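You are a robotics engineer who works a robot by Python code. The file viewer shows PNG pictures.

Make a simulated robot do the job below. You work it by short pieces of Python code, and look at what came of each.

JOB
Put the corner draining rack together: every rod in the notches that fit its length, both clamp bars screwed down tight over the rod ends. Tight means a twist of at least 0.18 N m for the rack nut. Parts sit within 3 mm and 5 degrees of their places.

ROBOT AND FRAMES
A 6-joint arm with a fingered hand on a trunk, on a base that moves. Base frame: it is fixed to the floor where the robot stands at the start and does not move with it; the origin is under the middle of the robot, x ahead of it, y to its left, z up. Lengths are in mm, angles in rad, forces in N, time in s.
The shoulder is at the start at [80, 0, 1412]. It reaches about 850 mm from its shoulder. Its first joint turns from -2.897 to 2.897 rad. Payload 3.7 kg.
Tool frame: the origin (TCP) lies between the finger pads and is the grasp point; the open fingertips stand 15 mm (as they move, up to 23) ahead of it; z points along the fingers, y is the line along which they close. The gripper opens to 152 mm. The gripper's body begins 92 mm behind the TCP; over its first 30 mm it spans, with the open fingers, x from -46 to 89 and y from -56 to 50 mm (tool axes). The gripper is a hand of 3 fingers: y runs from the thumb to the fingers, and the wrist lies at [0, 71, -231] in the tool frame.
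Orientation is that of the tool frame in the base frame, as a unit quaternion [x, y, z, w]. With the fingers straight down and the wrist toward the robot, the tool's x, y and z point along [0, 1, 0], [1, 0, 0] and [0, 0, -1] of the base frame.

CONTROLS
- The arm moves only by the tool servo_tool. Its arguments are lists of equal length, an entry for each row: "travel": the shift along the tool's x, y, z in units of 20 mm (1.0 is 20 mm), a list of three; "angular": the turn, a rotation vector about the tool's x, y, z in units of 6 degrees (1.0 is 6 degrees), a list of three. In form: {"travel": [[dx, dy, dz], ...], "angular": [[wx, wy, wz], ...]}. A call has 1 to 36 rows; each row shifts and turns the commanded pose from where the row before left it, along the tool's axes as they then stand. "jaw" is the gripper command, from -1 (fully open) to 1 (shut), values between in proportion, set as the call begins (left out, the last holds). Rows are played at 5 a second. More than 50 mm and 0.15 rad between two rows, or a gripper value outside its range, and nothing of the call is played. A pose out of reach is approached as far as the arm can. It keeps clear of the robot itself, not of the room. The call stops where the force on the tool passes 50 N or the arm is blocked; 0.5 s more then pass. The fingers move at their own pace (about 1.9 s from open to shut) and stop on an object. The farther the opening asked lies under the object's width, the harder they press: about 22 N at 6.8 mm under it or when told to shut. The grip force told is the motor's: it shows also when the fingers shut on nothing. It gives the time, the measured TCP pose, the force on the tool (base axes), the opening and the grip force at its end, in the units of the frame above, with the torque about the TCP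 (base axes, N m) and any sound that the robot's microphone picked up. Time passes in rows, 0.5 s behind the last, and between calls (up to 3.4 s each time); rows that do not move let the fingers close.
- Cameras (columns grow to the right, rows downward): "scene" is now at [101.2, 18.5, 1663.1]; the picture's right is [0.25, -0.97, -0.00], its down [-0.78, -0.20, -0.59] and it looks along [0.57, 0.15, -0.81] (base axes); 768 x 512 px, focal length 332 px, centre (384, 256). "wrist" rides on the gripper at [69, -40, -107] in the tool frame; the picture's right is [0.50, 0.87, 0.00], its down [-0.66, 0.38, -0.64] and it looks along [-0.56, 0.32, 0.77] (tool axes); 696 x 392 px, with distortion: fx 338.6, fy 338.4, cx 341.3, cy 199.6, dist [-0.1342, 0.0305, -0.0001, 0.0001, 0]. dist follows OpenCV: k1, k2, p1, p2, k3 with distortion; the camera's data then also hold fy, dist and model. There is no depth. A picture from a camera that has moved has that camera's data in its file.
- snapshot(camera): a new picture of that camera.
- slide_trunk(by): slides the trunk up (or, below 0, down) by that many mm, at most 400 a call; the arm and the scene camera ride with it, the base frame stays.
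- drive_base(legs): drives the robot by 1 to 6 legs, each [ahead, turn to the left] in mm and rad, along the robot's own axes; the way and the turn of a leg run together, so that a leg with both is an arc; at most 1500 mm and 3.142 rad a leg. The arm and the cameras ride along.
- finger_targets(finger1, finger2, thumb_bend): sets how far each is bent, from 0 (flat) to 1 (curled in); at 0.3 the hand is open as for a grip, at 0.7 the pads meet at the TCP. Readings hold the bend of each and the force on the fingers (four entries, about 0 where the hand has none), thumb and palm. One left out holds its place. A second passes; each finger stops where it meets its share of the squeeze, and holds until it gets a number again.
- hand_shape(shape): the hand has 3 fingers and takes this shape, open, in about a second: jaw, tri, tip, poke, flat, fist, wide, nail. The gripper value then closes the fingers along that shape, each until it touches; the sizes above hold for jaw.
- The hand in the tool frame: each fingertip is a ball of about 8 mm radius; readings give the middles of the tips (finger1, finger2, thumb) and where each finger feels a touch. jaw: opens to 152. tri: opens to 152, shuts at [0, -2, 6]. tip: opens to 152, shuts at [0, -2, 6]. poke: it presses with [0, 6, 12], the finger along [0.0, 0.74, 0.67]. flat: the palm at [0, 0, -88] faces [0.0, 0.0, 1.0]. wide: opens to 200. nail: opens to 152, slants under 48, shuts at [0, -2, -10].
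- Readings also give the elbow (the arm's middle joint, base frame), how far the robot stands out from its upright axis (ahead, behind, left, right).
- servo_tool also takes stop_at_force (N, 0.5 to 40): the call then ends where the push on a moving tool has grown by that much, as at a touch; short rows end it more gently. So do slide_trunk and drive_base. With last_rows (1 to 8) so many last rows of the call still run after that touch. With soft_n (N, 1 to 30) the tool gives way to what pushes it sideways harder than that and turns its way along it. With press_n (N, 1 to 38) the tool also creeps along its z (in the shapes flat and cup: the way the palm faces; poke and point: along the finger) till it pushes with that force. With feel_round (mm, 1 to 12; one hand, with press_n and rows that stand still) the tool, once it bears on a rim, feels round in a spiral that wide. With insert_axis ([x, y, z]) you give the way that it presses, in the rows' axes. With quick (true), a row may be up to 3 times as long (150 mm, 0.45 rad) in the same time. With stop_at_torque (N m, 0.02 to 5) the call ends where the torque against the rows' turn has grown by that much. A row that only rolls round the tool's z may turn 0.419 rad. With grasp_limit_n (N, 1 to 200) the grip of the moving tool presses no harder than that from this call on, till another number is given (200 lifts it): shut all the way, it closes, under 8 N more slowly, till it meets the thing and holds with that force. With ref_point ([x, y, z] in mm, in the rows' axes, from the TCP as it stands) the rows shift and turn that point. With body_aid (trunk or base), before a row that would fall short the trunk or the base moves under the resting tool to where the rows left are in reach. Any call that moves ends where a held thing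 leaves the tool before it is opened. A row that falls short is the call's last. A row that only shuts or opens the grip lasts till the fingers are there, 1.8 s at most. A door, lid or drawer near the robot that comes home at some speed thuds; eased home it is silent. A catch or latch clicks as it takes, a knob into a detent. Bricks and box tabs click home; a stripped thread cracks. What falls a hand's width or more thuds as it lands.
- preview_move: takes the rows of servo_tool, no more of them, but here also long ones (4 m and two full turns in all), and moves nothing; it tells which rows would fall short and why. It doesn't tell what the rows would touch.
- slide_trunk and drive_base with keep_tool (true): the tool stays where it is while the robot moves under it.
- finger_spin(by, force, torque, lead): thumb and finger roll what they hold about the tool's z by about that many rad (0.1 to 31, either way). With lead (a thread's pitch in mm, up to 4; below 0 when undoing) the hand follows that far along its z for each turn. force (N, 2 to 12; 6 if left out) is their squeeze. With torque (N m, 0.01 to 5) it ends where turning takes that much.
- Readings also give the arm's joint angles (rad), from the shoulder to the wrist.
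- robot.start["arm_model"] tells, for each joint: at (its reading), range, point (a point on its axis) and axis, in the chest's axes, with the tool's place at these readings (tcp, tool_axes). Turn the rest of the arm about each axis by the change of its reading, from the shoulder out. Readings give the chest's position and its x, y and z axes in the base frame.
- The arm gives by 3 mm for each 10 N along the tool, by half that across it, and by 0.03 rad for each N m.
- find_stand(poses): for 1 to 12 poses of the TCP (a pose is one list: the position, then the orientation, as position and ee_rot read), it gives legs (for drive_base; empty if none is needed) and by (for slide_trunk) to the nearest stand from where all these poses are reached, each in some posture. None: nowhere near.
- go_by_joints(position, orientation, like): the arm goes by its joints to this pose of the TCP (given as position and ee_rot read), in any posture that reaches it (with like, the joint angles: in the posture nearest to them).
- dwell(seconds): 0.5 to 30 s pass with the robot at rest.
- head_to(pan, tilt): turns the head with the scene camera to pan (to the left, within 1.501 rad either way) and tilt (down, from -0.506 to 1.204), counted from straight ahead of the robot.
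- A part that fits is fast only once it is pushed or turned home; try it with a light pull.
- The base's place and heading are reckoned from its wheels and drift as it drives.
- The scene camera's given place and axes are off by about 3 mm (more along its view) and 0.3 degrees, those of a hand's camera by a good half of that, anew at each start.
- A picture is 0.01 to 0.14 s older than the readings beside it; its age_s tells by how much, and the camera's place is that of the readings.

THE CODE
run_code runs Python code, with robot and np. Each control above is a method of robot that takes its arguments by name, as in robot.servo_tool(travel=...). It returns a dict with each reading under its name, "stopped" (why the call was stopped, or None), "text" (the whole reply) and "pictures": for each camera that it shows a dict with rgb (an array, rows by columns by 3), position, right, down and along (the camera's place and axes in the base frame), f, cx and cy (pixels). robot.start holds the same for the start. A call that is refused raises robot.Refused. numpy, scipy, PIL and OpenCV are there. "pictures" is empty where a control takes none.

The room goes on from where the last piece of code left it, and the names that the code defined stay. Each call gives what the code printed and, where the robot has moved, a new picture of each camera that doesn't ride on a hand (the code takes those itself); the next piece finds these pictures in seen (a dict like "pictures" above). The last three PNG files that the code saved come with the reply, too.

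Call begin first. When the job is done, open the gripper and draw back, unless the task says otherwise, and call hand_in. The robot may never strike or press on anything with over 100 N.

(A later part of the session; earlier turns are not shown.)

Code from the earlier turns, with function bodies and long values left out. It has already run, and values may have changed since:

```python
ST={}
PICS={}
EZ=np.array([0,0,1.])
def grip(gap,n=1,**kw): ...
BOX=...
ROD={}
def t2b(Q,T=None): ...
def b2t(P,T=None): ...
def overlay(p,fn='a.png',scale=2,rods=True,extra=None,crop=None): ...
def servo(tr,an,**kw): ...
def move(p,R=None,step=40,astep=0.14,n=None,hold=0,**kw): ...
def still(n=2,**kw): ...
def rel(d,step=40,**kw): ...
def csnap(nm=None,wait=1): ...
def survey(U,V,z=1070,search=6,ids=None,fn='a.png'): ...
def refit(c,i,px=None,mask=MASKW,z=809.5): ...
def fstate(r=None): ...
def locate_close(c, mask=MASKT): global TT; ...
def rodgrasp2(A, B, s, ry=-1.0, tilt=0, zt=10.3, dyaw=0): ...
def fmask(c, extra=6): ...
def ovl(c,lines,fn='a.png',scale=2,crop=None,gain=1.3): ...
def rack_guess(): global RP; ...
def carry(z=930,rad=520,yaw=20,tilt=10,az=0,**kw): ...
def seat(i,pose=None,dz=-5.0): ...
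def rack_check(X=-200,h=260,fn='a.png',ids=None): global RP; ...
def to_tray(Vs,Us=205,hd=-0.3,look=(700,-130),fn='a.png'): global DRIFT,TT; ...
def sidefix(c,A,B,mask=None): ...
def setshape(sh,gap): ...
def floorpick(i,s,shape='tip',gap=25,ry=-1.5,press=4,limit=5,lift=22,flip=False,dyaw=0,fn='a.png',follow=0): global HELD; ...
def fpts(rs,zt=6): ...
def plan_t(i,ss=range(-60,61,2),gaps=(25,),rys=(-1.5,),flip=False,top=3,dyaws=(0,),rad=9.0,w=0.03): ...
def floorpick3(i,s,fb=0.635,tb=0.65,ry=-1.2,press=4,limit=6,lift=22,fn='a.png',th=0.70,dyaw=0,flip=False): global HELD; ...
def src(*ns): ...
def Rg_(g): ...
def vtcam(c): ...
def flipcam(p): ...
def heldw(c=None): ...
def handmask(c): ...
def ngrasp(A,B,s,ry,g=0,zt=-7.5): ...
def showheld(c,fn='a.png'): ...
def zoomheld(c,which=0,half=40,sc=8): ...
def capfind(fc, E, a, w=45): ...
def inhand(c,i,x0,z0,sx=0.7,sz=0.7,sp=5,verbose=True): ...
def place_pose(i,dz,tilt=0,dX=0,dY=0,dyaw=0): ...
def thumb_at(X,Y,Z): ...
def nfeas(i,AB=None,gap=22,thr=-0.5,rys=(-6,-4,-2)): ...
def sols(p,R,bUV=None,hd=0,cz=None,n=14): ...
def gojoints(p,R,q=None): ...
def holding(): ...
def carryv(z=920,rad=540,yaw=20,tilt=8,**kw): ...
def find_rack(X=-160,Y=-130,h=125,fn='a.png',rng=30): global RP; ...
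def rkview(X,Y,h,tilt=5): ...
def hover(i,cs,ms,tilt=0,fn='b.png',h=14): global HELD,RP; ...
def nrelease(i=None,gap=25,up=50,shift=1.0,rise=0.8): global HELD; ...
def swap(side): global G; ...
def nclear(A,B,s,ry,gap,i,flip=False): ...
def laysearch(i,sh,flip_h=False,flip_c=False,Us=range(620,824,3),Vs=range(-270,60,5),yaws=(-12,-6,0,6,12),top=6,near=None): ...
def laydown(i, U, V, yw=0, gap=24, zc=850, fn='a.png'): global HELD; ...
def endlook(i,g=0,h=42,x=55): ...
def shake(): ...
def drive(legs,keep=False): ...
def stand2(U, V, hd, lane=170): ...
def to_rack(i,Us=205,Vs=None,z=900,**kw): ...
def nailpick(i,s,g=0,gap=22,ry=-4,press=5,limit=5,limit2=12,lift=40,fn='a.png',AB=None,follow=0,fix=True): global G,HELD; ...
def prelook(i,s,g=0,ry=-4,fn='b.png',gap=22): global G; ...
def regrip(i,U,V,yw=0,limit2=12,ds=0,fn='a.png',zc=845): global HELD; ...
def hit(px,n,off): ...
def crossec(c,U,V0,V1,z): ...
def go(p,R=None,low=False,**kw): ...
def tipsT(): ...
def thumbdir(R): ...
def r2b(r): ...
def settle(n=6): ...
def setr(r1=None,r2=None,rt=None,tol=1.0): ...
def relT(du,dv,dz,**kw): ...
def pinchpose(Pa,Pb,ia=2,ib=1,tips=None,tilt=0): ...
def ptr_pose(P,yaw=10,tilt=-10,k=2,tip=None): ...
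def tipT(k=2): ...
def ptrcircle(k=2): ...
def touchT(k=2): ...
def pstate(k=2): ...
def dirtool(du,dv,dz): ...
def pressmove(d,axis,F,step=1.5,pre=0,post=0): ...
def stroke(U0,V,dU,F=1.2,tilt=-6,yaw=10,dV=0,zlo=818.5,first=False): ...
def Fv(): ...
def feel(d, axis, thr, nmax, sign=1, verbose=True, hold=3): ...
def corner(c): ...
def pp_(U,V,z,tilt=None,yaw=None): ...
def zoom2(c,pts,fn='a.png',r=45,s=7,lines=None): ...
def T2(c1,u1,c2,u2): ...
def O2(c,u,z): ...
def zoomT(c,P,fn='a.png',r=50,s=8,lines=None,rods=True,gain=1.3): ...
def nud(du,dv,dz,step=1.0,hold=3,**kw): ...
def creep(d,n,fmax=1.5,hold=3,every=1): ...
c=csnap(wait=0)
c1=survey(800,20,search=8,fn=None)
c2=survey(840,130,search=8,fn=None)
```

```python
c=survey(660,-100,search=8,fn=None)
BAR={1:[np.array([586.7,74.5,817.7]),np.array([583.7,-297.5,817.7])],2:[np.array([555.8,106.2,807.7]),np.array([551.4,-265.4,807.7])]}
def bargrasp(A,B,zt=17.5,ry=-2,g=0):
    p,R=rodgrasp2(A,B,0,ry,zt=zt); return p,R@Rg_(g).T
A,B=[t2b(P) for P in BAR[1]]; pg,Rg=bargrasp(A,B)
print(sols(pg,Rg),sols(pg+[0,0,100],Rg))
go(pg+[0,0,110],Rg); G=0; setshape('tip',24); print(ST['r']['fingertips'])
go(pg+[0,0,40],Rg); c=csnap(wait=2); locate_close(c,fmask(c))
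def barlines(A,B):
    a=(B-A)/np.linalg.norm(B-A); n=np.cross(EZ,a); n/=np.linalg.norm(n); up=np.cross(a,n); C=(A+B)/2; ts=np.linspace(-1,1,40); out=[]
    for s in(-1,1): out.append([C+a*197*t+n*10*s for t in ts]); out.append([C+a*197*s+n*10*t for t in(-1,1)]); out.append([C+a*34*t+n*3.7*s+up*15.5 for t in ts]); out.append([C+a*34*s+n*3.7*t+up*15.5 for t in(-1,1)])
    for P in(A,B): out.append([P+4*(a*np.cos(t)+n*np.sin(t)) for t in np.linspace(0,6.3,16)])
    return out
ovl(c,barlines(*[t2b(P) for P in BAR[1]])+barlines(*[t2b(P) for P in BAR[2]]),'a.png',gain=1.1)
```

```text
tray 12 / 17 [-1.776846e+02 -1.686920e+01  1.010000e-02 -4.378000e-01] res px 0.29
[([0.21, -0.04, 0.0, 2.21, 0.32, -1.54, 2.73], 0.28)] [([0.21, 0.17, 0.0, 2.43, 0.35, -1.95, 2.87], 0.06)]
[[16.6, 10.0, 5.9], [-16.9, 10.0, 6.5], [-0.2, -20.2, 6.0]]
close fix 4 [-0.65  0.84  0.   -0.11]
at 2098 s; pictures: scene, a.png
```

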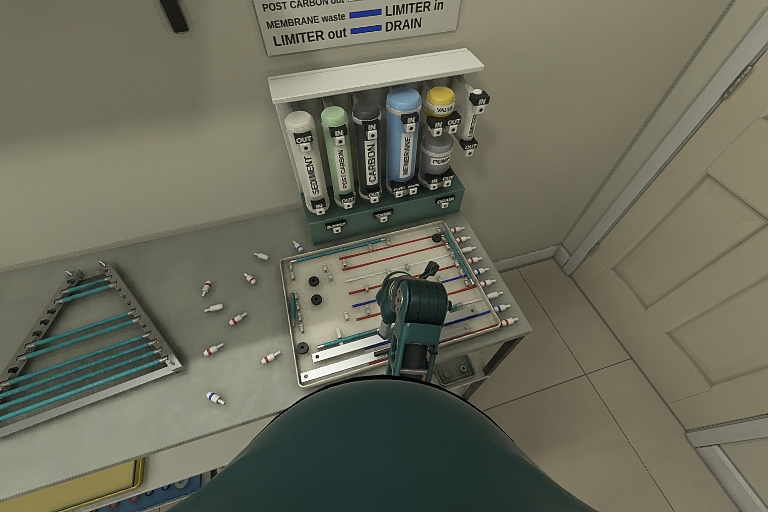

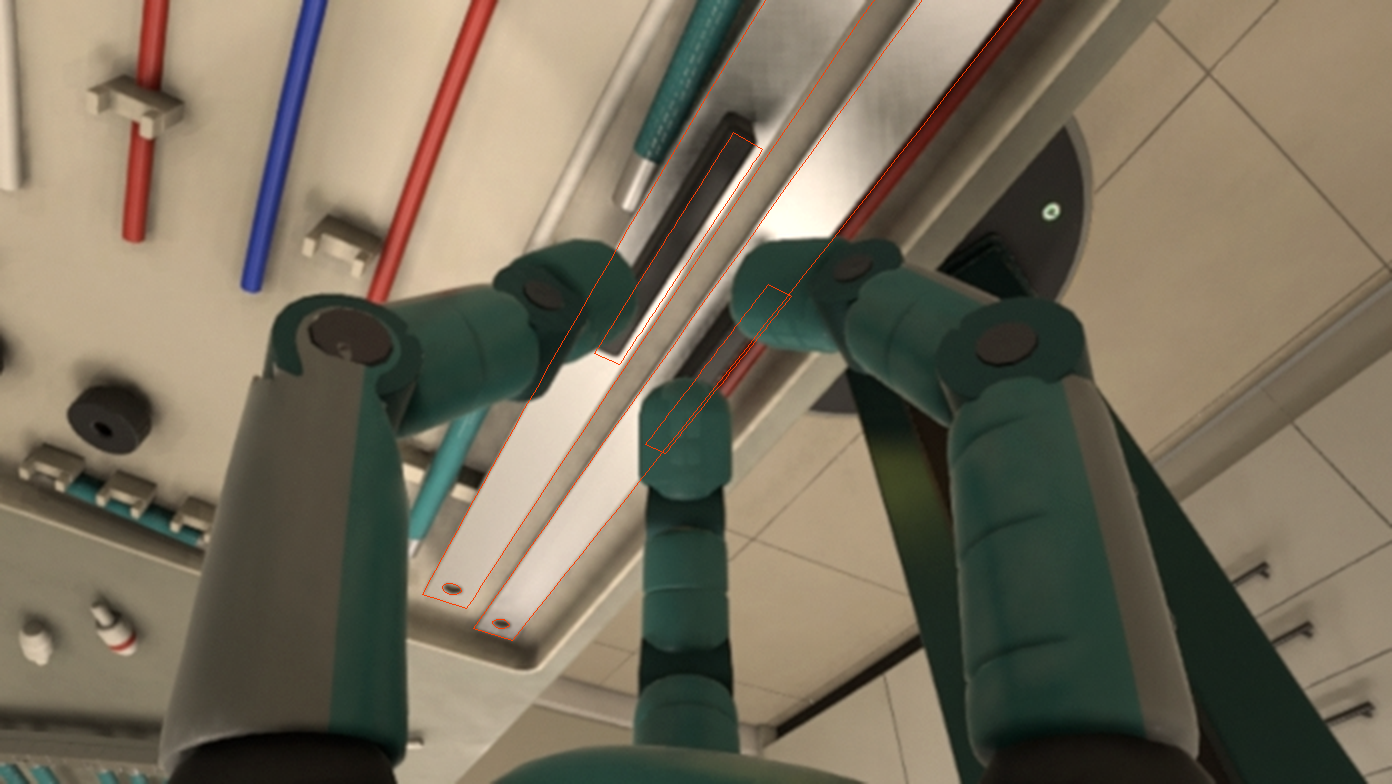

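```python
A,B=[t2b(P) for P in BAR[1]]; a=(B-A)/np.linalg.norm(B-A); n=np.cross(EZ,a); n/=np.linalg.norm(n); C=(A+B)/2
for u in [(738,116),(757,133),(600,350),(620,356),(690,248)]:
    print(u,[ (h,np.round([(O2(c,u,C[2]+h)-C)@a,(O2(c,u,C[2]+h)-C)@n],1).tolist()) for h in(0,10,12,14,16)])
grip(17); still(2); print(ST['r']['fingertips'])
pg,Rg=bargrasp(A,B,ry=-3.2)
move(pg+[0,0,16],Rg,step=8,hold=2); c=csnap(wait=0); ovl(c,barlines(A,B),'a.png',gain=1.1)
```

```text
(738, 116) [(0, [34.0, 1.4]), (10, [36.2, 3.6]), (12, [36.6, 4.1]), (14, [37.0, 4.5]), (16, [37.5, 5.0])]
(757, 133) [(0, [32.9, -4.7]), (10, [35.1, -2.1]), (12, [35.6, -1.6]), (14, [36.1, -1.0]), (16, [36.5, -0.5])]
(600, 350) [(0, [-43.2, -0.6]), (10, [-36.2, 1.7]), (12, [-34.8, 2.2]), (14, [-33.4, 2.7]), (16, [-32.0, 3.1])]
(620, 356) [(0, [-42.2, -6.7]), (10, [-35.2, -4.0]), (12, [-33.8, -3.4]), (14, [-32.5, -2.9]), (16, [-31.1, -2.3])]
(690, 248) [(0, [-1.4, -6.5]), (10, [3.0, -3.8]), (12, [3.8, -3.3]), (14, [4.7, -2.7]), (16, [5.6, -2.2])]
[[15.3, 9.4, 5.6], [-14.3, 7.7, 5.7], [0.0, -16.5, 6.8]]
at 2100 s; pictures: scene, a.png
```

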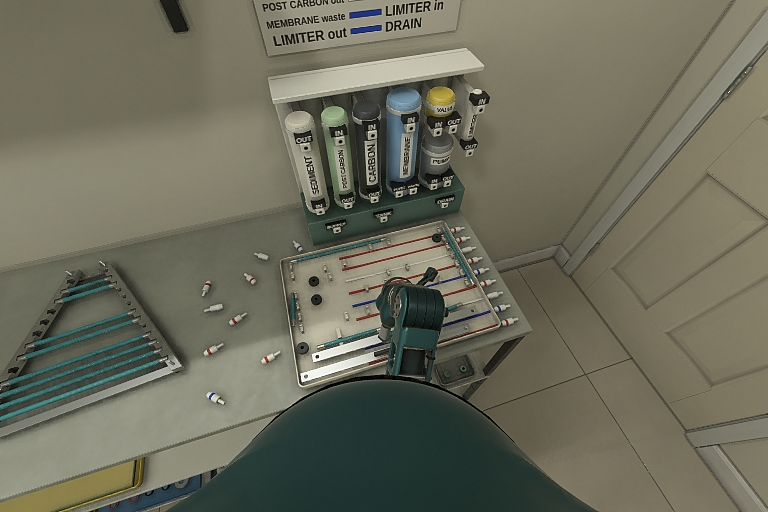

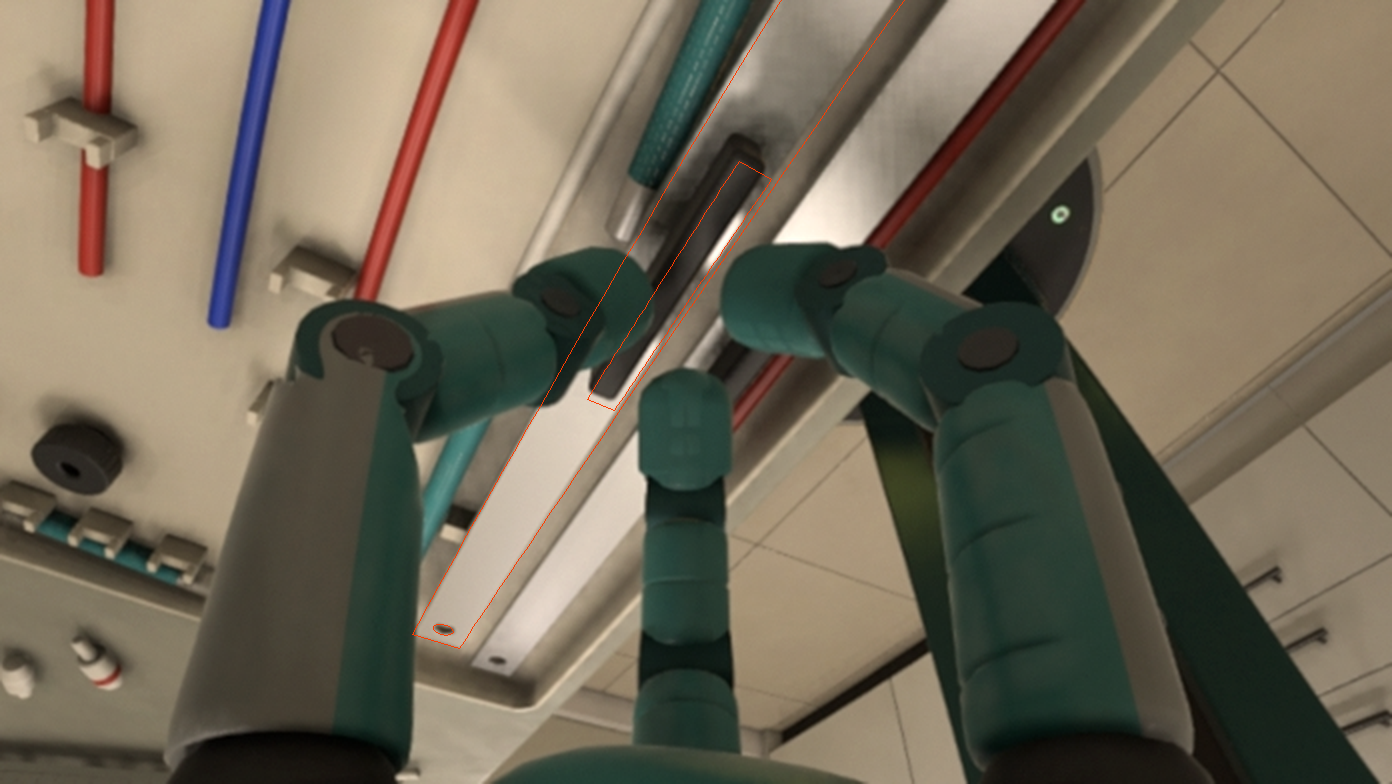

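```python
move(pg+[0,0,-10],Rg,step=1.5,stop_at_force=2.5); still(3); fstate(); print(tipsT().round(1),[touchT(k) for k in range(3)])
c=csnap(wait=0); ovl(c,[],'a.png',gain=1.3,crop=(230,50,470,260),scale=4)
```

```text
z 833.6 F [0.2, -0.48, 0.96] T [-0.01, -0.01, -0.02] gap 16.6 ff 0.0 [0.4, 0.2, 0.0, 0.0, 0.0, 0.0] [[14.6, 8.2, 6.4], [-13.6, 7.7, 5.6], [0.0, -16.5, 6.8]] [[14.7, 3.8, 16.0], None, None]  []
[[ 574.1 -124.9  827.2]
 [ 574.9  -96.7  828. ]
 [ 598.9 -110.5  826.7]] [array([ 578.5, -125. ,  817.6]), None, None]
at 2105 s; pictures: scene, a.png
```

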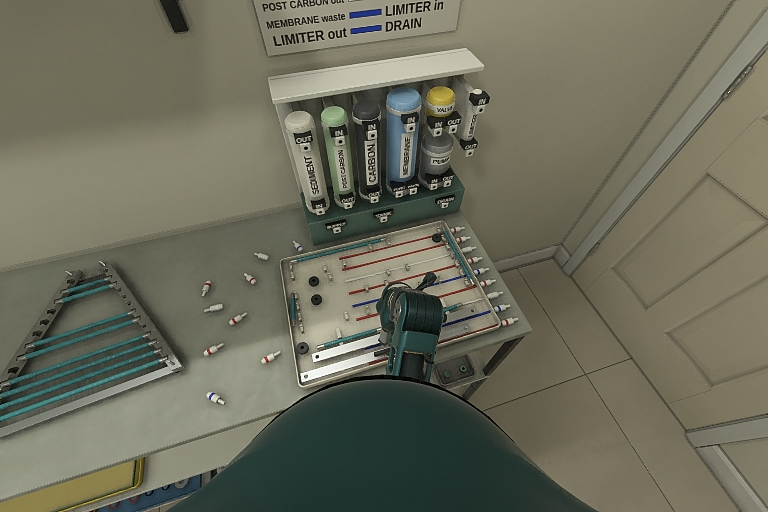

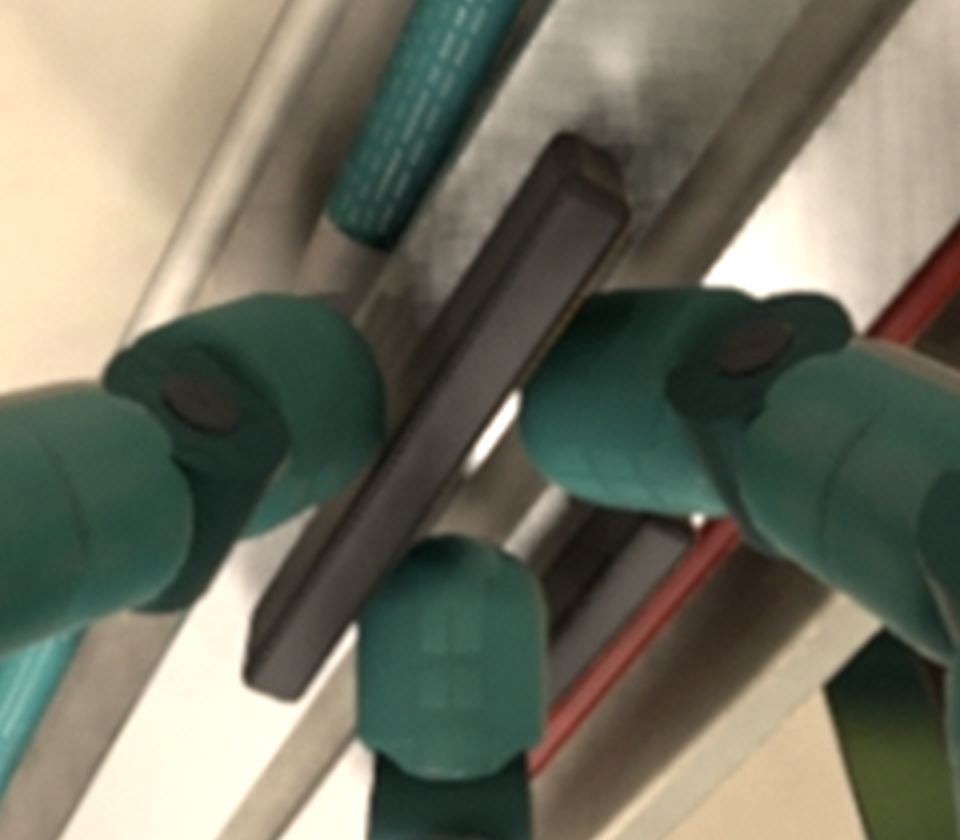

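```python
nud(0.8,0,0.3,hold=1); still(8,jaw=1,grasp_limit_n=12); still(3); fstate(); print(tipsT().round(1),[touchT(k) for k in range(3)])
nud(0,0,6,step=1,hold=8); fstate(); print(tipsT().round(1),[touchT(k) for k in range(3)])
c=csnap(wait=0); ovl(c,[],'a.png',gain=1.2)
```

```text
z 833.9 F [-0.06, 0.2, -0.04] T [0.03, -0.01, 0.03] gap 7.9 ff 12.5 [11.6, 11.7, 0.1, 0.0, 13.4, 0.0] [[5.5, 4.6, 4.5], [-5.8, 3.2, 5.4], [0.1, -16.6, 5.7]] [[3.5, 0.3, 4.9], [-4.5, -0.1, 5.2], [0.0, -9.6, 5.9]]  []
[[ 578.2 -115.9  829.5]
 [ 579.7 -104.6  828.5]
 [ 599.4 -110.7  828.2]] [array([ 582.5, -113.9,  829. ]), array([ 583. , -105.9,  828.7]), array([ 592.4, -110.5,  828. ])]
z 840.7 F [0.28, -0.21, -2.49] T [0.02, 0.01, 0.03] gap 7.8 ff 11.6 [11.6, 11.7, 0.1, 0.0, 12.9, 0.0] [[6.5, 2.7, 5.1], [-5.8, 3.2, 5.4], [0.1, -16.6, 5.7]] [[3.3, 0.4, 5.2], [-3.5, 0.7, 5.3], [0.1, -10.1, 6.4]]  []
[[ 580.  -117.1  835.6]
 [ 579.7 -104.8  835.3]
 [ 599.4 -110.9  834.9]] [array([ 582.4, -113.9,  835.5]), array([ 582.1, -107.1,  835.4]), array([ 592.9, -110.8,  834.2])]
at 2111 s; pictures: scene, a.png
```

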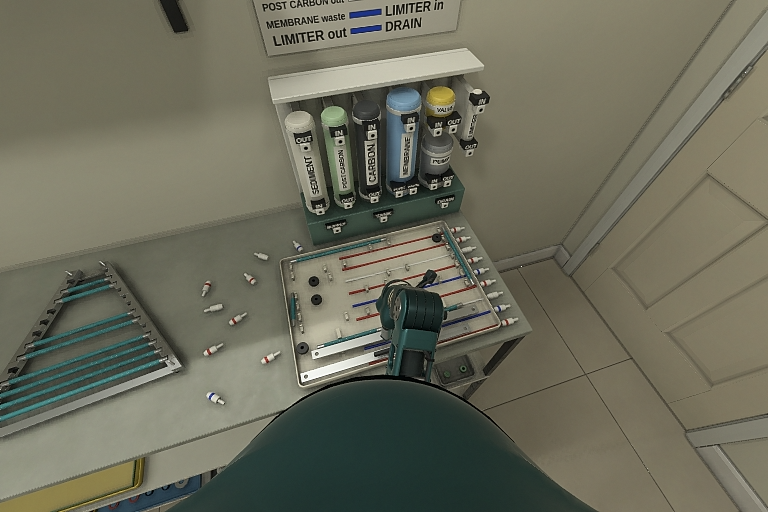

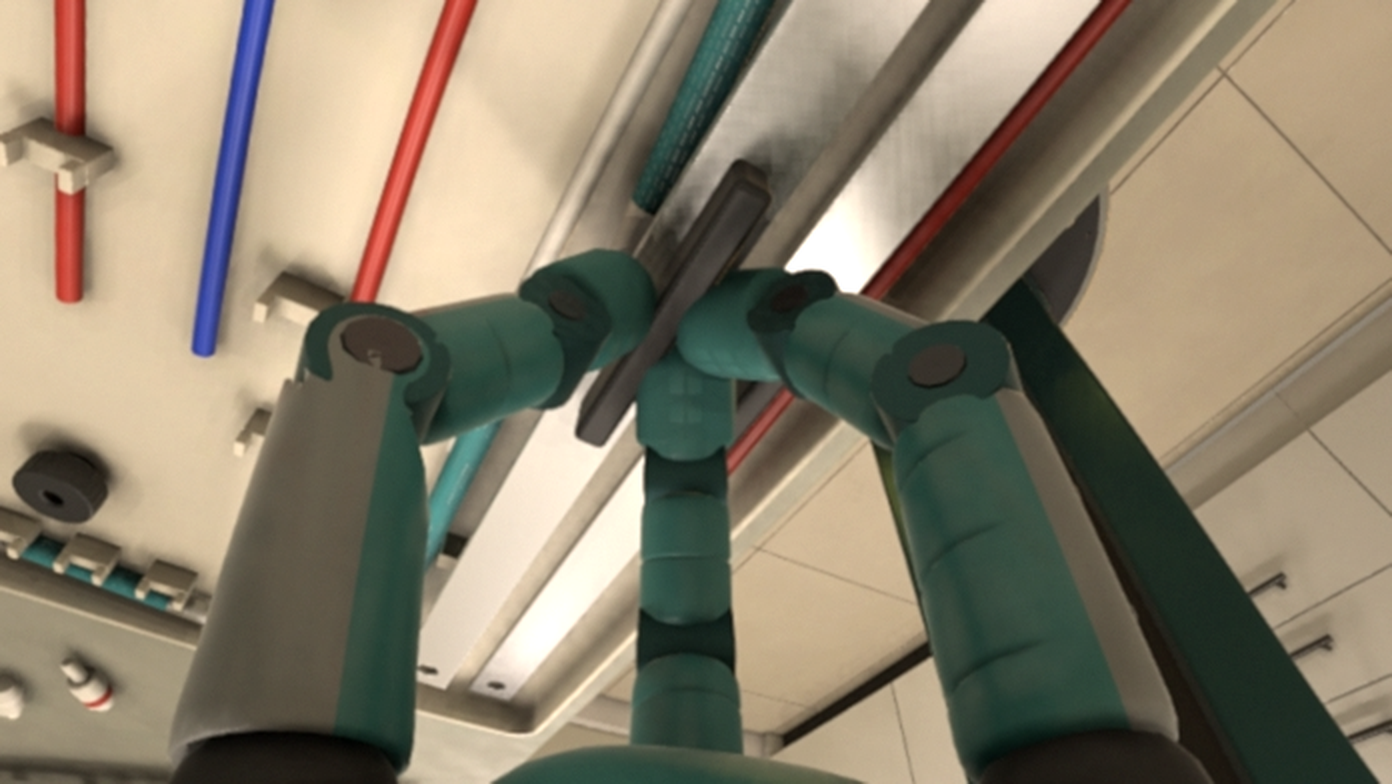

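```python
nud(0,0,22,step=3,hold=5); fstate(); c=csnap(wait=0); PICS['bar_held']=c
print(b2t(ST['p']).round(1))
nud(135,19,0,step=8,hold=5); fstate(); c=csnap(wait=1); PICS['bar_held2']=c; print(b2t(ST['p']).round(1))
ovl(c,[],'a.png',gain=1.2)
```

```text
z 862.6 F [0.03, -0.1, -2.38] T [-0.03, 0.02, 0.01] gap 7.8 ff 12.4 [11.7, 11.9, 0.0, 0.0, 13.0, 0.1] [[6.5, 2.7, 5.1], [-5.8, 3.2, 5.4], [0.1, -16.6, 5.7]] [[3.5, 0.1, 5.2], [-2.9, -0.1, 3.6], [0.2, -9.9, 6.3]]  []
[ 582.8 -111.3  862.5]
z 862.4 F [0.06, 0.07, -2.24] T [0.02, 0.0, -0.01] gap 7.6 ff 12.0 [12.0, 12.2, 0.1, 0.1, 13.1, 0.0] [[6.5, 2.7, 5.1], [-6.4, 3.8, 6.1], [0.1, -16.6, 5.7]] [[3.0, -1.2, 5.0], [-2.8, 0.1, 5.3], [-0.5, -9.9, 5.8]]  []
[717.6 -92.2 862.4]
at 2119 s; pictures: scene, a.png
```

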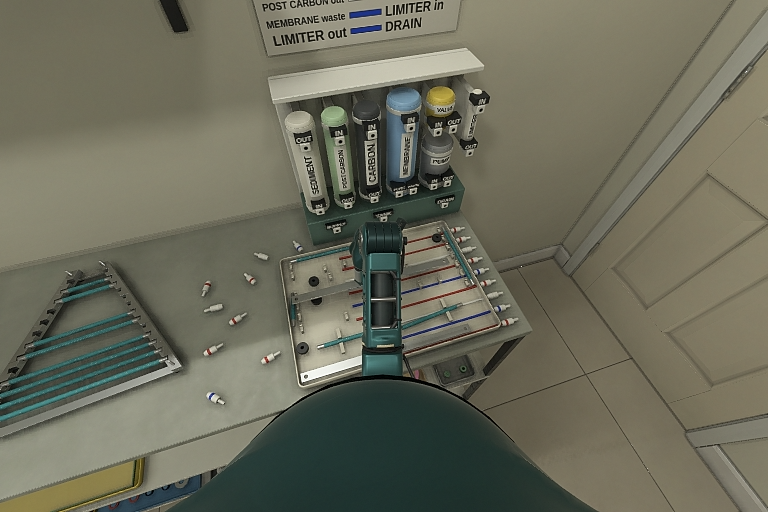

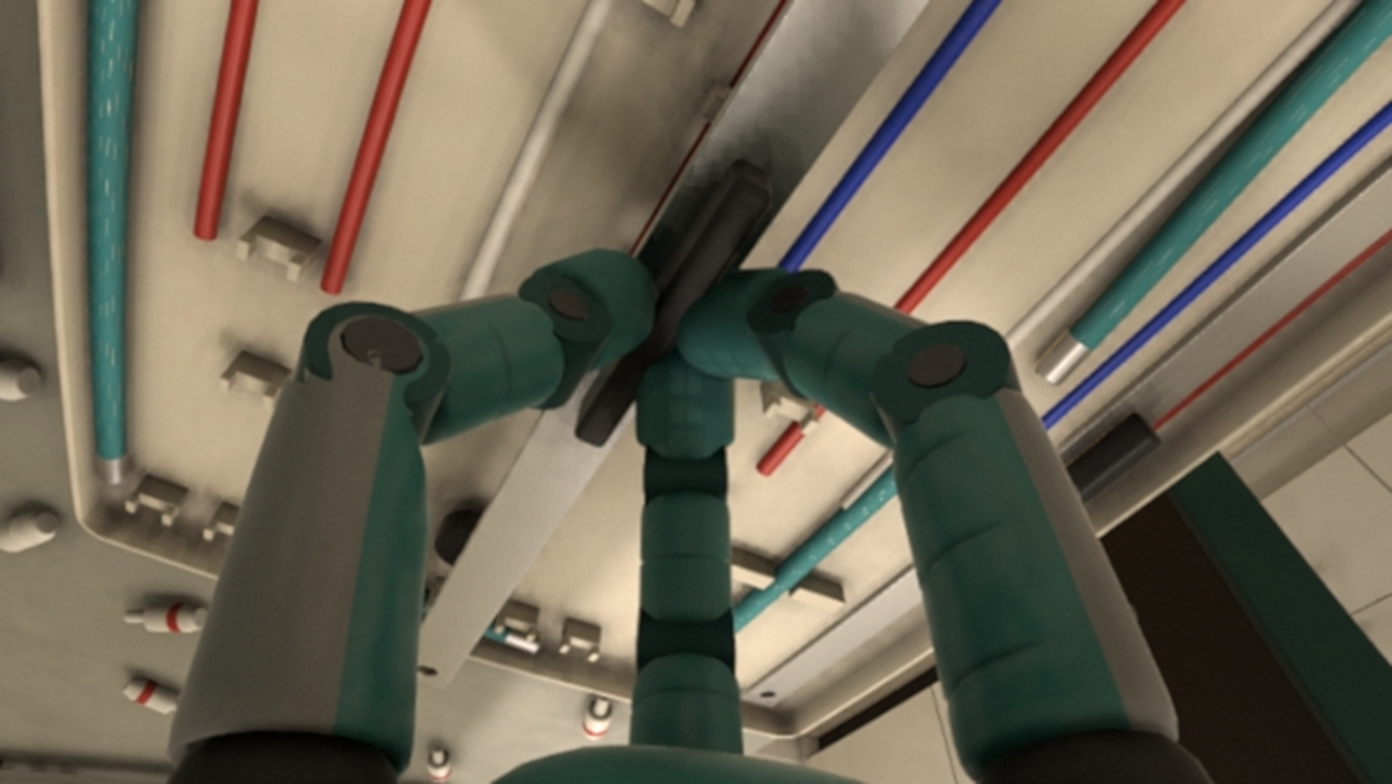

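```python
nud(-0.8,0,-18,step=3,hold=2); fstate()
for k in range(12):
    nud(0,0,-1,hold=3); F=Fv()
    if F[2]>-0.3: break
fstate(); print(b2t(ST['p']).round(1))
c=csnap(wait=0); ovl(c,[],'a.png',gain=1.2,scale=1)
```

```text
z 844.6 F [0.06, 0.0, -2.55] T [0.01, -0.02, -0.02] gap 7.6 ff 11.8 [12.0, 12.2, 0.0, 0.1, 13.0, 0.1] [[6.5, 2.7, 5.1], [-6.4, 3.8, 6.1], [0.1, -16.6, 5.7]] [[2.9, 0.3, 5.3], [-2.6, 0.2, 5.1], [0.1, -10.0, 6.4]]  []
z 838.9 F [0.96, -0.26, 1.86] T [0.0, -0.02, 0.02] gap 7.9 ff 12.5 [0.0, 12.6, 0.0, 0.0, 14.1, 0.0] [[6.5, 2.7, 5.1], [-6.4, 3.8, 6.1], [0.1, -16.6, 5.7]] [None, [-2.3, -0.3, 4.6], [0.2, -11.0, 6.1]]  []
[717.7 -92.5 838.9]
at 2127 s; pictures: scene, a.png
```

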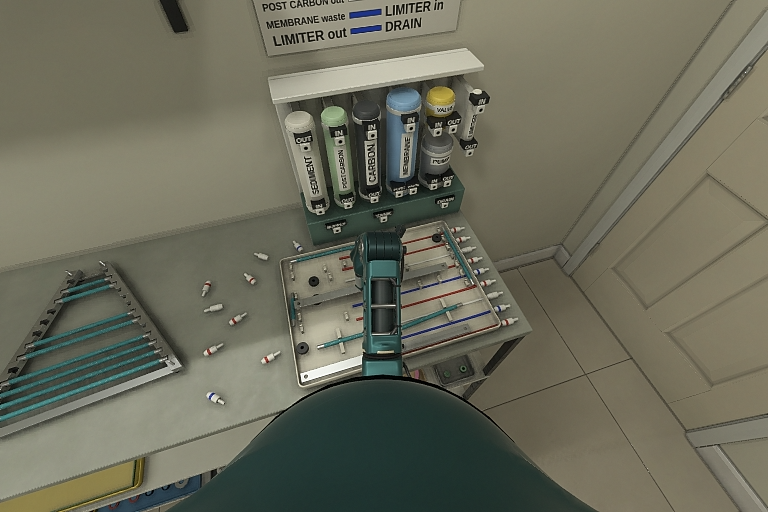

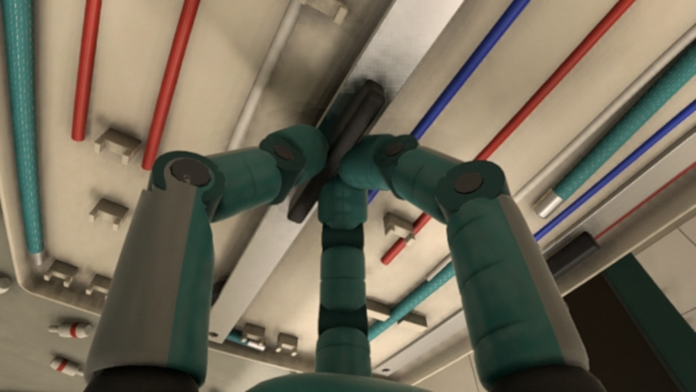

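```python
nud(0,0,0.4,hold=1); still(4,grasp_limit_n=2); grip(26); still(3); fstate(); nud(0,0,15,step=3,hold=0); nud(0,0,50,step=15,hold=0)
c=survey(640,-80,search=6,fn=None); refit(c,3); refit(c,4); overlay(c,'a.png')
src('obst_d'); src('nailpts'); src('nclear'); print(len(BOX)); print([tuple(np.round(b,1)) for b in BOX if b[0]<650])
```

```text
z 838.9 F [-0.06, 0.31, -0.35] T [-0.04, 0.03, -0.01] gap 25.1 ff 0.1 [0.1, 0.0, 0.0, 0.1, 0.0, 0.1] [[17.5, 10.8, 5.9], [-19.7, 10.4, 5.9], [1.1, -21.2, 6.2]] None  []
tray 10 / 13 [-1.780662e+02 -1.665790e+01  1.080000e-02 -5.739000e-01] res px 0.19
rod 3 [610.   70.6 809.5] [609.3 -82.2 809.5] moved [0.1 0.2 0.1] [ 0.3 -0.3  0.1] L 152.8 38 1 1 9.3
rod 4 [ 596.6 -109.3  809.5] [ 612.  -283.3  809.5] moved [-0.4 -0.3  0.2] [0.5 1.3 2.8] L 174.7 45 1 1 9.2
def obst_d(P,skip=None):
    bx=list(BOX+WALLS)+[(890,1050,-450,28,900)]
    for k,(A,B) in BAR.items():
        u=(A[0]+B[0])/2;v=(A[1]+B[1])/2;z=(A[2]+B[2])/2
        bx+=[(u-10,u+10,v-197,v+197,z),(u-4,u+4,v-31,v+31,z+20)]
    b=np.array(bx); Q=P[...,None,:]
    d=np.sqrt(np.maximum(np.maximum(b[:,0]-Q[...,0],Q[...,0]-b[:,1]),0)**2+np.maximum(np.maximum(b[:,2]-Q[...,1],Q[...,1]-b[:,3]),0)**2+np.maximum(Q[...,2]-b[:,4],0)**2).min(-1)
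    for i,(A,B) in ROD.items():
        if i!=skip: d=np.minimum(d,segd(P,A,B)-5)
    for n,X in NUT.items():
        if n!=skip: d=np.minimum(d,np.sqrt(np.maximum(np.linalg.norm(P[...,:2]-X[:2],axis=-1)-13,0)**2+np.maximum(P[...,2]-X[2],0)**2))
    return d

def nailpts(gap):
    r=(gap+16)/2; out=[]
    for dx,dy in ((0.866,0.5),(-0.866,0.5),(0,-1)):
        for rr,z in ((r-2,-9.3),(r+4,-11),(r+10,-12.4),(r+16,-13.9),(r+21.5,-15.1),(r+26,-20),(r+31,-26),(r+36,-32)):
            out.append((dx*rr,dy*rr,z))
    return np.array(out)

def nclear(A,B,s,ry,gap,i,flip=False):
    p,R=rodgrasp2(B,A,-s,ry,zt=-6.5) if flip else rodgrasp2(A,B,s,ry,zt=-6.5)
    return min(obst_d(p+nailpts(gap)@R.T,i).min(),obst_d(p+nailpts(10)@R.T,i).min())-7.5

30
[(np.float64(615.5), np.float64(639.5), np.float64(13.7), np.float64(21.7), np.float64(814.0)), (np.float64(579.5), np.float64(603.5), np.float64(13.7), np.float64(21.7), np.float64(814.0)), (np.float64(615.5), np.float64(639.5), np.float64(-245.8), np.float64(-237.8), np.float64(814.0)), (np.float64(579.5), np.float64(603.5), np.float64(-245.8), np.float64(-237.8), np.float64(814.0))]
at 2138 s; pictures: scene, a.png
```

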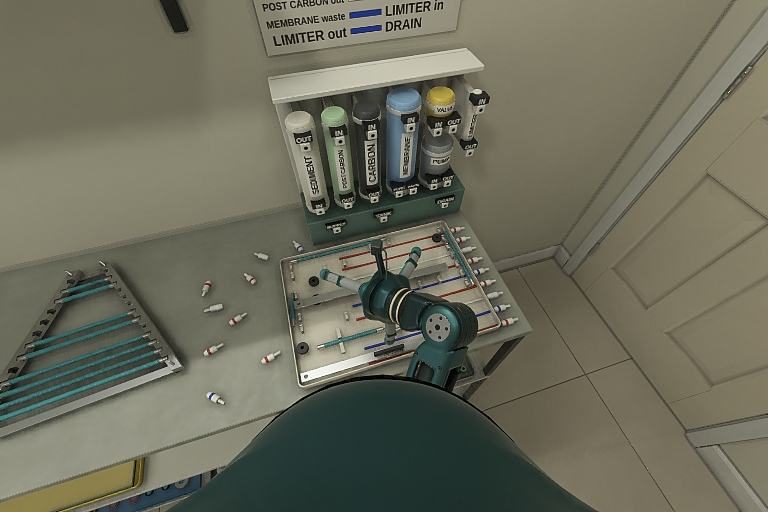

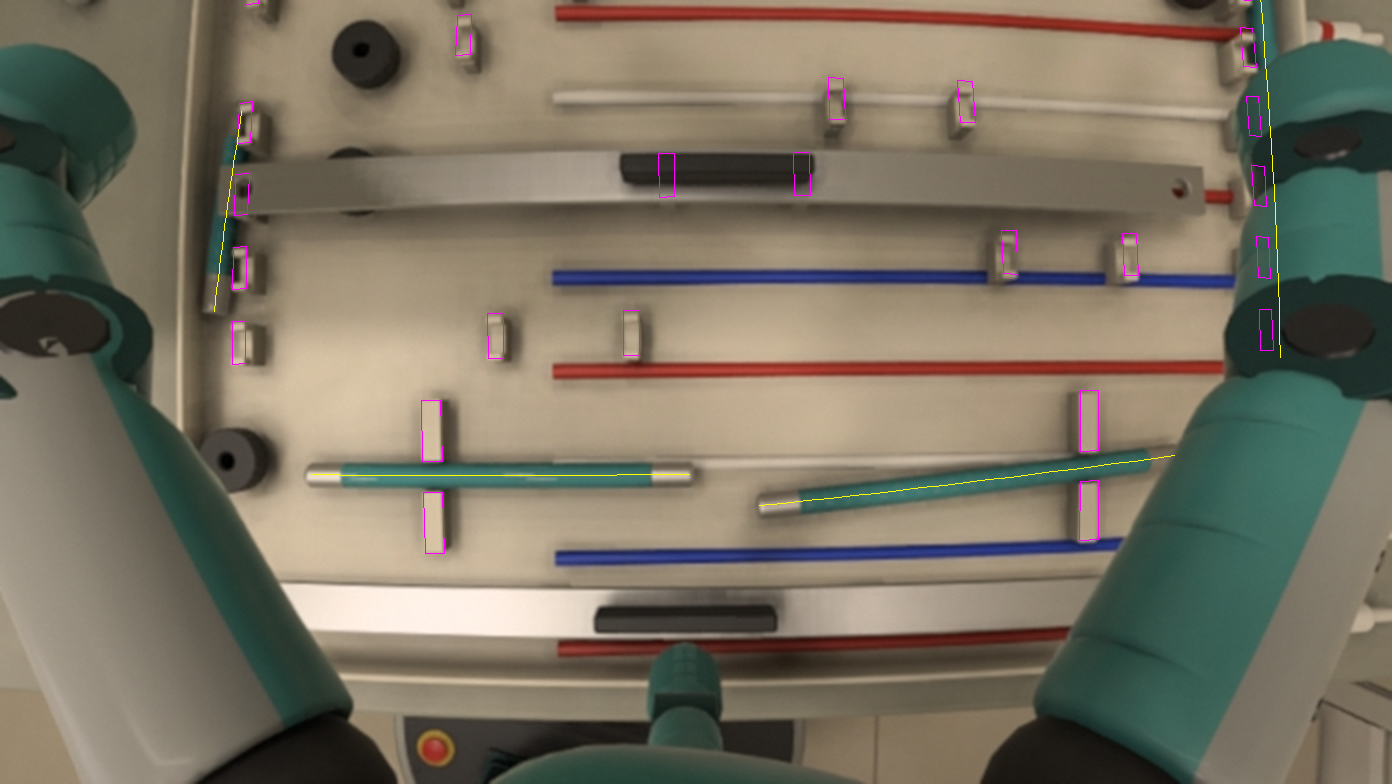

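```python
BAR[1]=[b2t(O2(c,(243,190),822.5)),b2t(O2(c,(1179,188),822.5))]; print(BAR[1], np.linalg.norm(BAR[1][0]-BAR[1][1]))
still(1,grasp_limit_n=200)
nfeas(3); nfeas(4)
A,B=[t2b(P) for P in ROD[4]]; p,R=ngrasp(A,B,-8,-4,0); print(sols(p,R),sols(p+[0,0,75],R))
```

```text
[array([723.75977138,  92.70360854, 823.07392032]), array([ 719.80257121, -279.0168717 ,  823.07392032])] 371.74154310325883
3 norm [(24, 1.8, -2), (28, 4.9, -2), (32, 7.9, -2), (36, 10.4, -6), (40, 6.9, -6), (44, 3.8, -6), (48, 1.4, -6), (52, 0.4, -6), (56, 0.4, -6), (60, 0.6, -6)]
3 flip [(60, 0.3, -6), (56, 0.3, -6), (52, 0.3, -6), (48, 0.3, -6), (44, 0.3, -6), (40, 0.9, -6), (36, 3.0, -6), (32, 6.0, -6), (28, 5.0, -2), (24, 2.0, -2)]
4 norm [(-72, 2.2, -2), (-68, 2.5, -2), (-64, 2.9, -2), (-60, 3.2, -2), (-56, 3.4, -2), (-52, 3.7, -2), (-48, 4.0, -2), (-44, 4.2, -2), (-40, 4.6, -2), (-36, 5.8, -2), (-32, 8.0, -2), (-28, 9.1, -2), (-24, 9.4, -2), (-20, 9.7, -2), (-16, 9.9, -2), (-12, 7.9, -2), (-8, 4.9, -2), (-4, 2.0, -2)]
4 flip [(0, 2.3, -6), (-4, 4.5, -6), (-8, 4.3, -6), (-12, 4.1, -6), (-16, 4.0, -6), (-20, 3.8, -6), (-24, 3.7, -6), (-28, 3.6, -6), (-32, 3.5, -6), (-36, 3.4, -6), (-40, 3.3, -6), (-44, 3.2, -6), (-48, 3.1, -6), (-52, 3.0, -6), (-56, 3.0, -6), (-60, 2.9, -6), (-64, 2.9, -6), (-68, 2.9, -6), (-72, 2.9, -6)]
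[([0.42, 0.09, 0.0, 1.92, 0.49, -1.5, 2.42], 0.51)] [([0.42, 0.19, 0.0, 2.1, 0.49, -1.75, 2.56], 0.26)]
at 2138 s; pictures: scene
```

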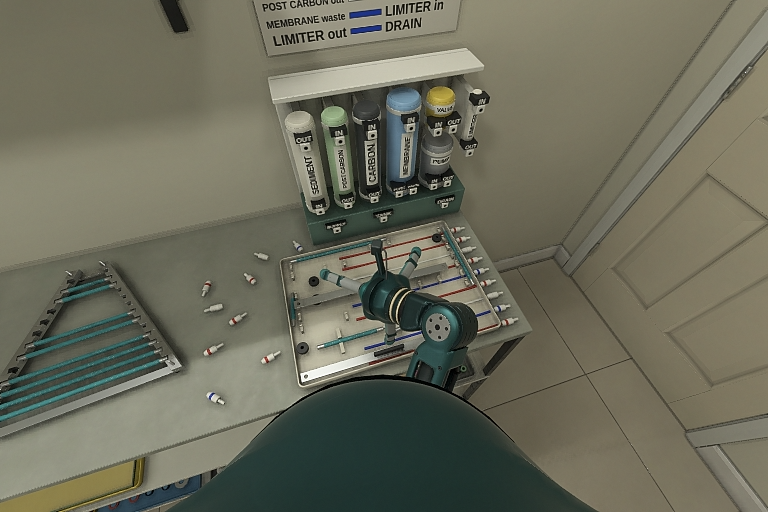

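```python
prelook(4,-10,0,ry=-5,fn=None); c=endlook(4)
ok=nailpick(4,-10,0,ry=-5); print(ok)
```

```text
close fix 0 [0. 0. 0. 0.]
rod 4 [ 596.3 -109.3  809.5] [ 611.9 -283.7  809.5] moved [-0.3 -0.   0. ] [-0.1 -0.4  0. ] L 175.1 21 1 1 9.4
side fix [ 0.41 -0.77] 22
z 802.4 F [-0.35, 0.34, 4.84] T [0.03, -0.01, -0.03] gap 22.1 ff 0.1 [1.1, 2.3, 0.0, 0.0, 2.1, 0.0] [[16.5, 9.4, -10.3], [-17.0, 10.8, -9.5], [-0.3, -19.0, -10.1]] [[16.6, 10.5, -1.6], [-17.3, 9.3, -2.4], [0.1, -17.4, -2.3]]  []
z 802.5 F [-1.04, -0.34, 4.78] T [0.01, -0.07, -0.01] gap 8.6 ff 5.0 [6.5, 6.2, 0.0, 0.0, 6.8, 0.0] [[8.4, 3.9, -10.0], [-6.9, 4.3, -10.0], [0.0, -16.5, -10.0]] [[4.4, 0.5, -5.5], [-3.4, 0.4, -5.5], [0.4, -12.1, -7.1]]  []
z 802.1 F [-0.93, -0.22, 3.63] T [-0.02, -0.03, -0.01] gap 8.6 ff 11.5 [11.9, 11.3, 0.1, 0.0, 15.3, 0.0] [[7.2, 4.9, -10.4], [-7.6, 4.6, -10.9], [0.0, -16.5, -10.0]] [[4.0, -0.8, -8.4], [-4.5, -1.1, -6.5], [0.1, -12.2, -7.4]]  []
z 841.8 F [-0.09, -0.12, -0.41] T [0.02, 0.02, -0.02] gap 8.3 ff 10.6 [11.9, 11.8, 0.1, 0.0, 13.7, 0.0] [[4.8, 3.9, -11.2], [-7.6, 4.6, -10.9], [0.0, -16.5, -10.0]] [[3.7, -0.8, -6.4], [-4.0, -0.8, -7.3], [0.3, -12.5, -7.8]]  []
inhand [-77.   -6.3  -7.7] [97.7 -6.6 -5.8] n 24 w 9.6 ends [-1] res 0.33 [ 0.  -0.  -0.1 -0.   0.   0. ]
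True
at 2161 s; pictures: scene, a.png
```

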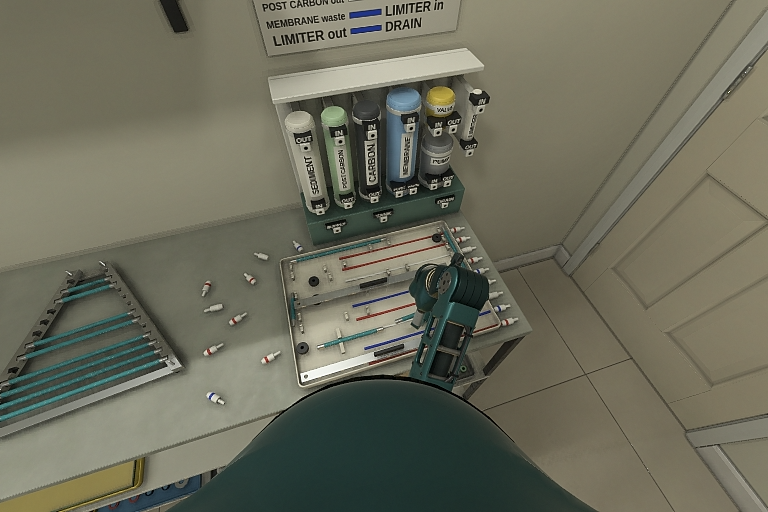

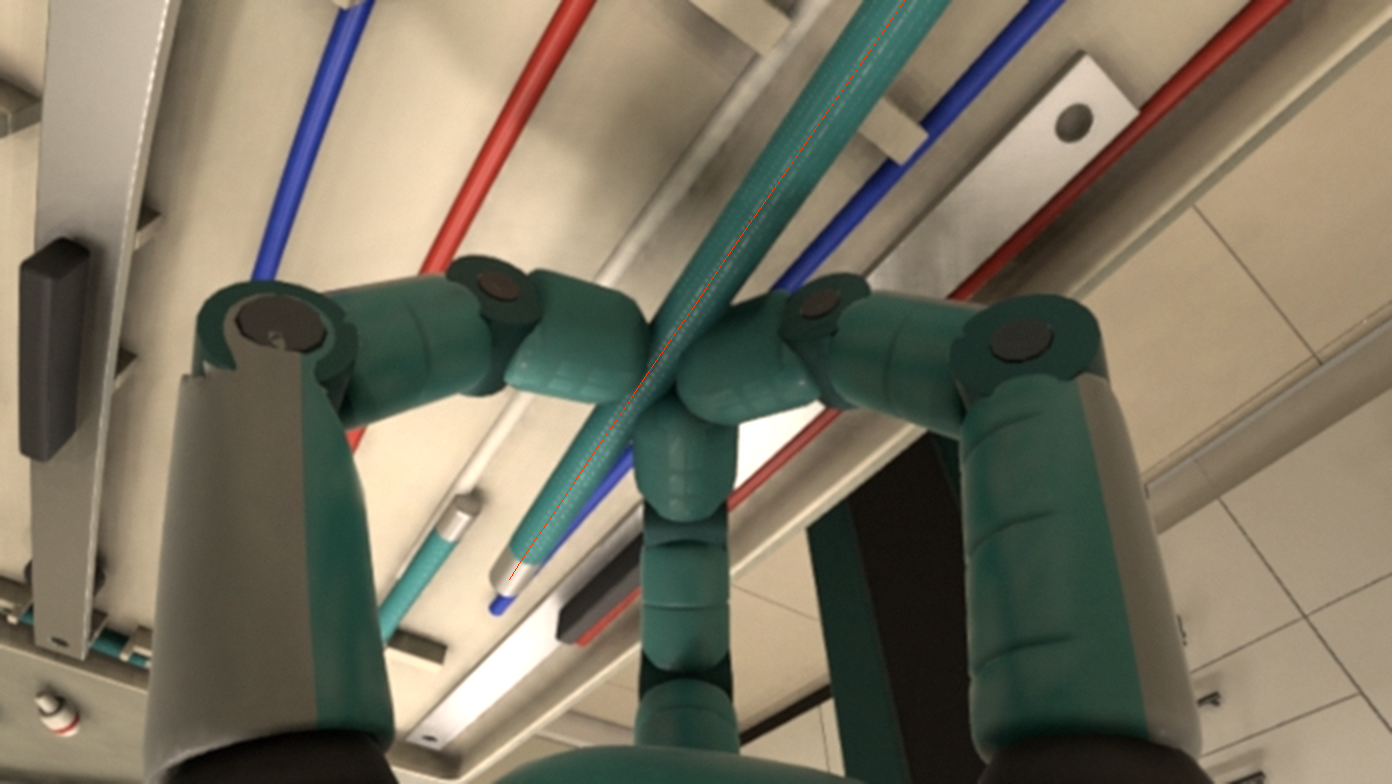

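```python
rel([0,0,30],step=8); shake(); assert holding()
ROD.pop(4)
c1,m1=to_rack(4,205,725,X=-150,fn=None)
c2,m2=rkview(-120,-60,85,5)
c=hover(4,[c1,c2],[m1,m2],0)
```

```text
z 871.0 F [0.35, 0.1, -0.64] T [0.03, 0.01, -0.01] gap 8.2 ff 11.3 [12.0, 11.8, 0.0, 0.0, 14.0, 0.0] [[4.8, 3.9, -11.2], [-5.7, 4.1, -10.6], [0.0, -16.5, -10.0]] [[3.6, -1.2, -6.4], [-4.2, -1.2, -7.1], [0.2, -12.4, -7.6]]  []
stand [210. 725.] -0.13 hand [558. 627. 899.]
z 899.2 F [-0.4, -0.2, 0.3] T [0.03, 0.0, -0.03] gap 8.1 ff 11.9 [12.7, 12.3, 0.0, 0.1, 14.5, 0.0] [[4.8, 3.9, -11.2], [-5.7, 4.1, -10.6], [0.0, -16.5, -10.0]] [[2.9, -2.0, -7.0], [-3.2, -1.1, -7.1], [-0.8, -12.2, -8.3]]  []
rack [684.1611, 686.1342, 0.2322, 826.9134] d [-0.302, -0.034, 0.002, -0.256] [30] res 0.08
score 7.4
inhand [-77.   -6.8  -7.7] [97.7 -7.2 -5.6] n 10 w 9.47 ends [-1] res 0.21 [-0.  -0.  -0.1  0.2  0.   0. ]
z 866.5 F [0.13, -0.27, -0.52] T [0.01, 0.02, 0.0] gap 8.1 ff 11.8 [12.6, 12.3, 0.0, 0.0, 14.3, 0.1] [[4.8, 3.9, -11.2], [-5.7, 4.1, -10.6], [0.0, -16.5, -10.0]] [[2.8, -1.3, -6.8], [-3.4, -0.7, -6.5], [-0.3, -12.6, -8.0]]  []
inhand [-77.   -6.9  -7.8] [97.7 -7.2 -5.6] n 30 w 9.51 ends [-1] res 0.15 [ 0.   0.  -0.1  0.   0.  -0. ]
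z 834.4 F [-0.29, -0.29, 0.03] T [0.0, 0.01, 0.02] gap 8.1 ff 11.6 [12.7, 12.2, 0.1, 0.1, 14.3, 0.1] [[4.8, 3.9, -11.2], [-5.7, 4.1, -10.6], [0.0, -16.5, -10.0]] [[3.5, -1.0, -6.4], [-3.5, -1.5, -6.8], [-1.0, -12.0, -7.8]]  []
inhand [-77.   -6.9  -7.8] [97.7 -7.2 -5.5] n 31 w 9.57 ends [-1] res 0.18 [ 0.   0.  -0.1  0.   0.  -0. ]
rack [683.4964, 685.5067, 0.2325, 826.8575] d [-0.665, -0.628, 0.0, -0.056] [28, 21, 6, 6] res 0.08
[[-99.0, 87.2, 13.7], [-99.5, -87.5, 13.7]] F [-0.29, -0.29, 0.03] T [0.0, 0.01, 0.02] ff 11.6   []
at 2212 s; pictures: scene, b.png
```

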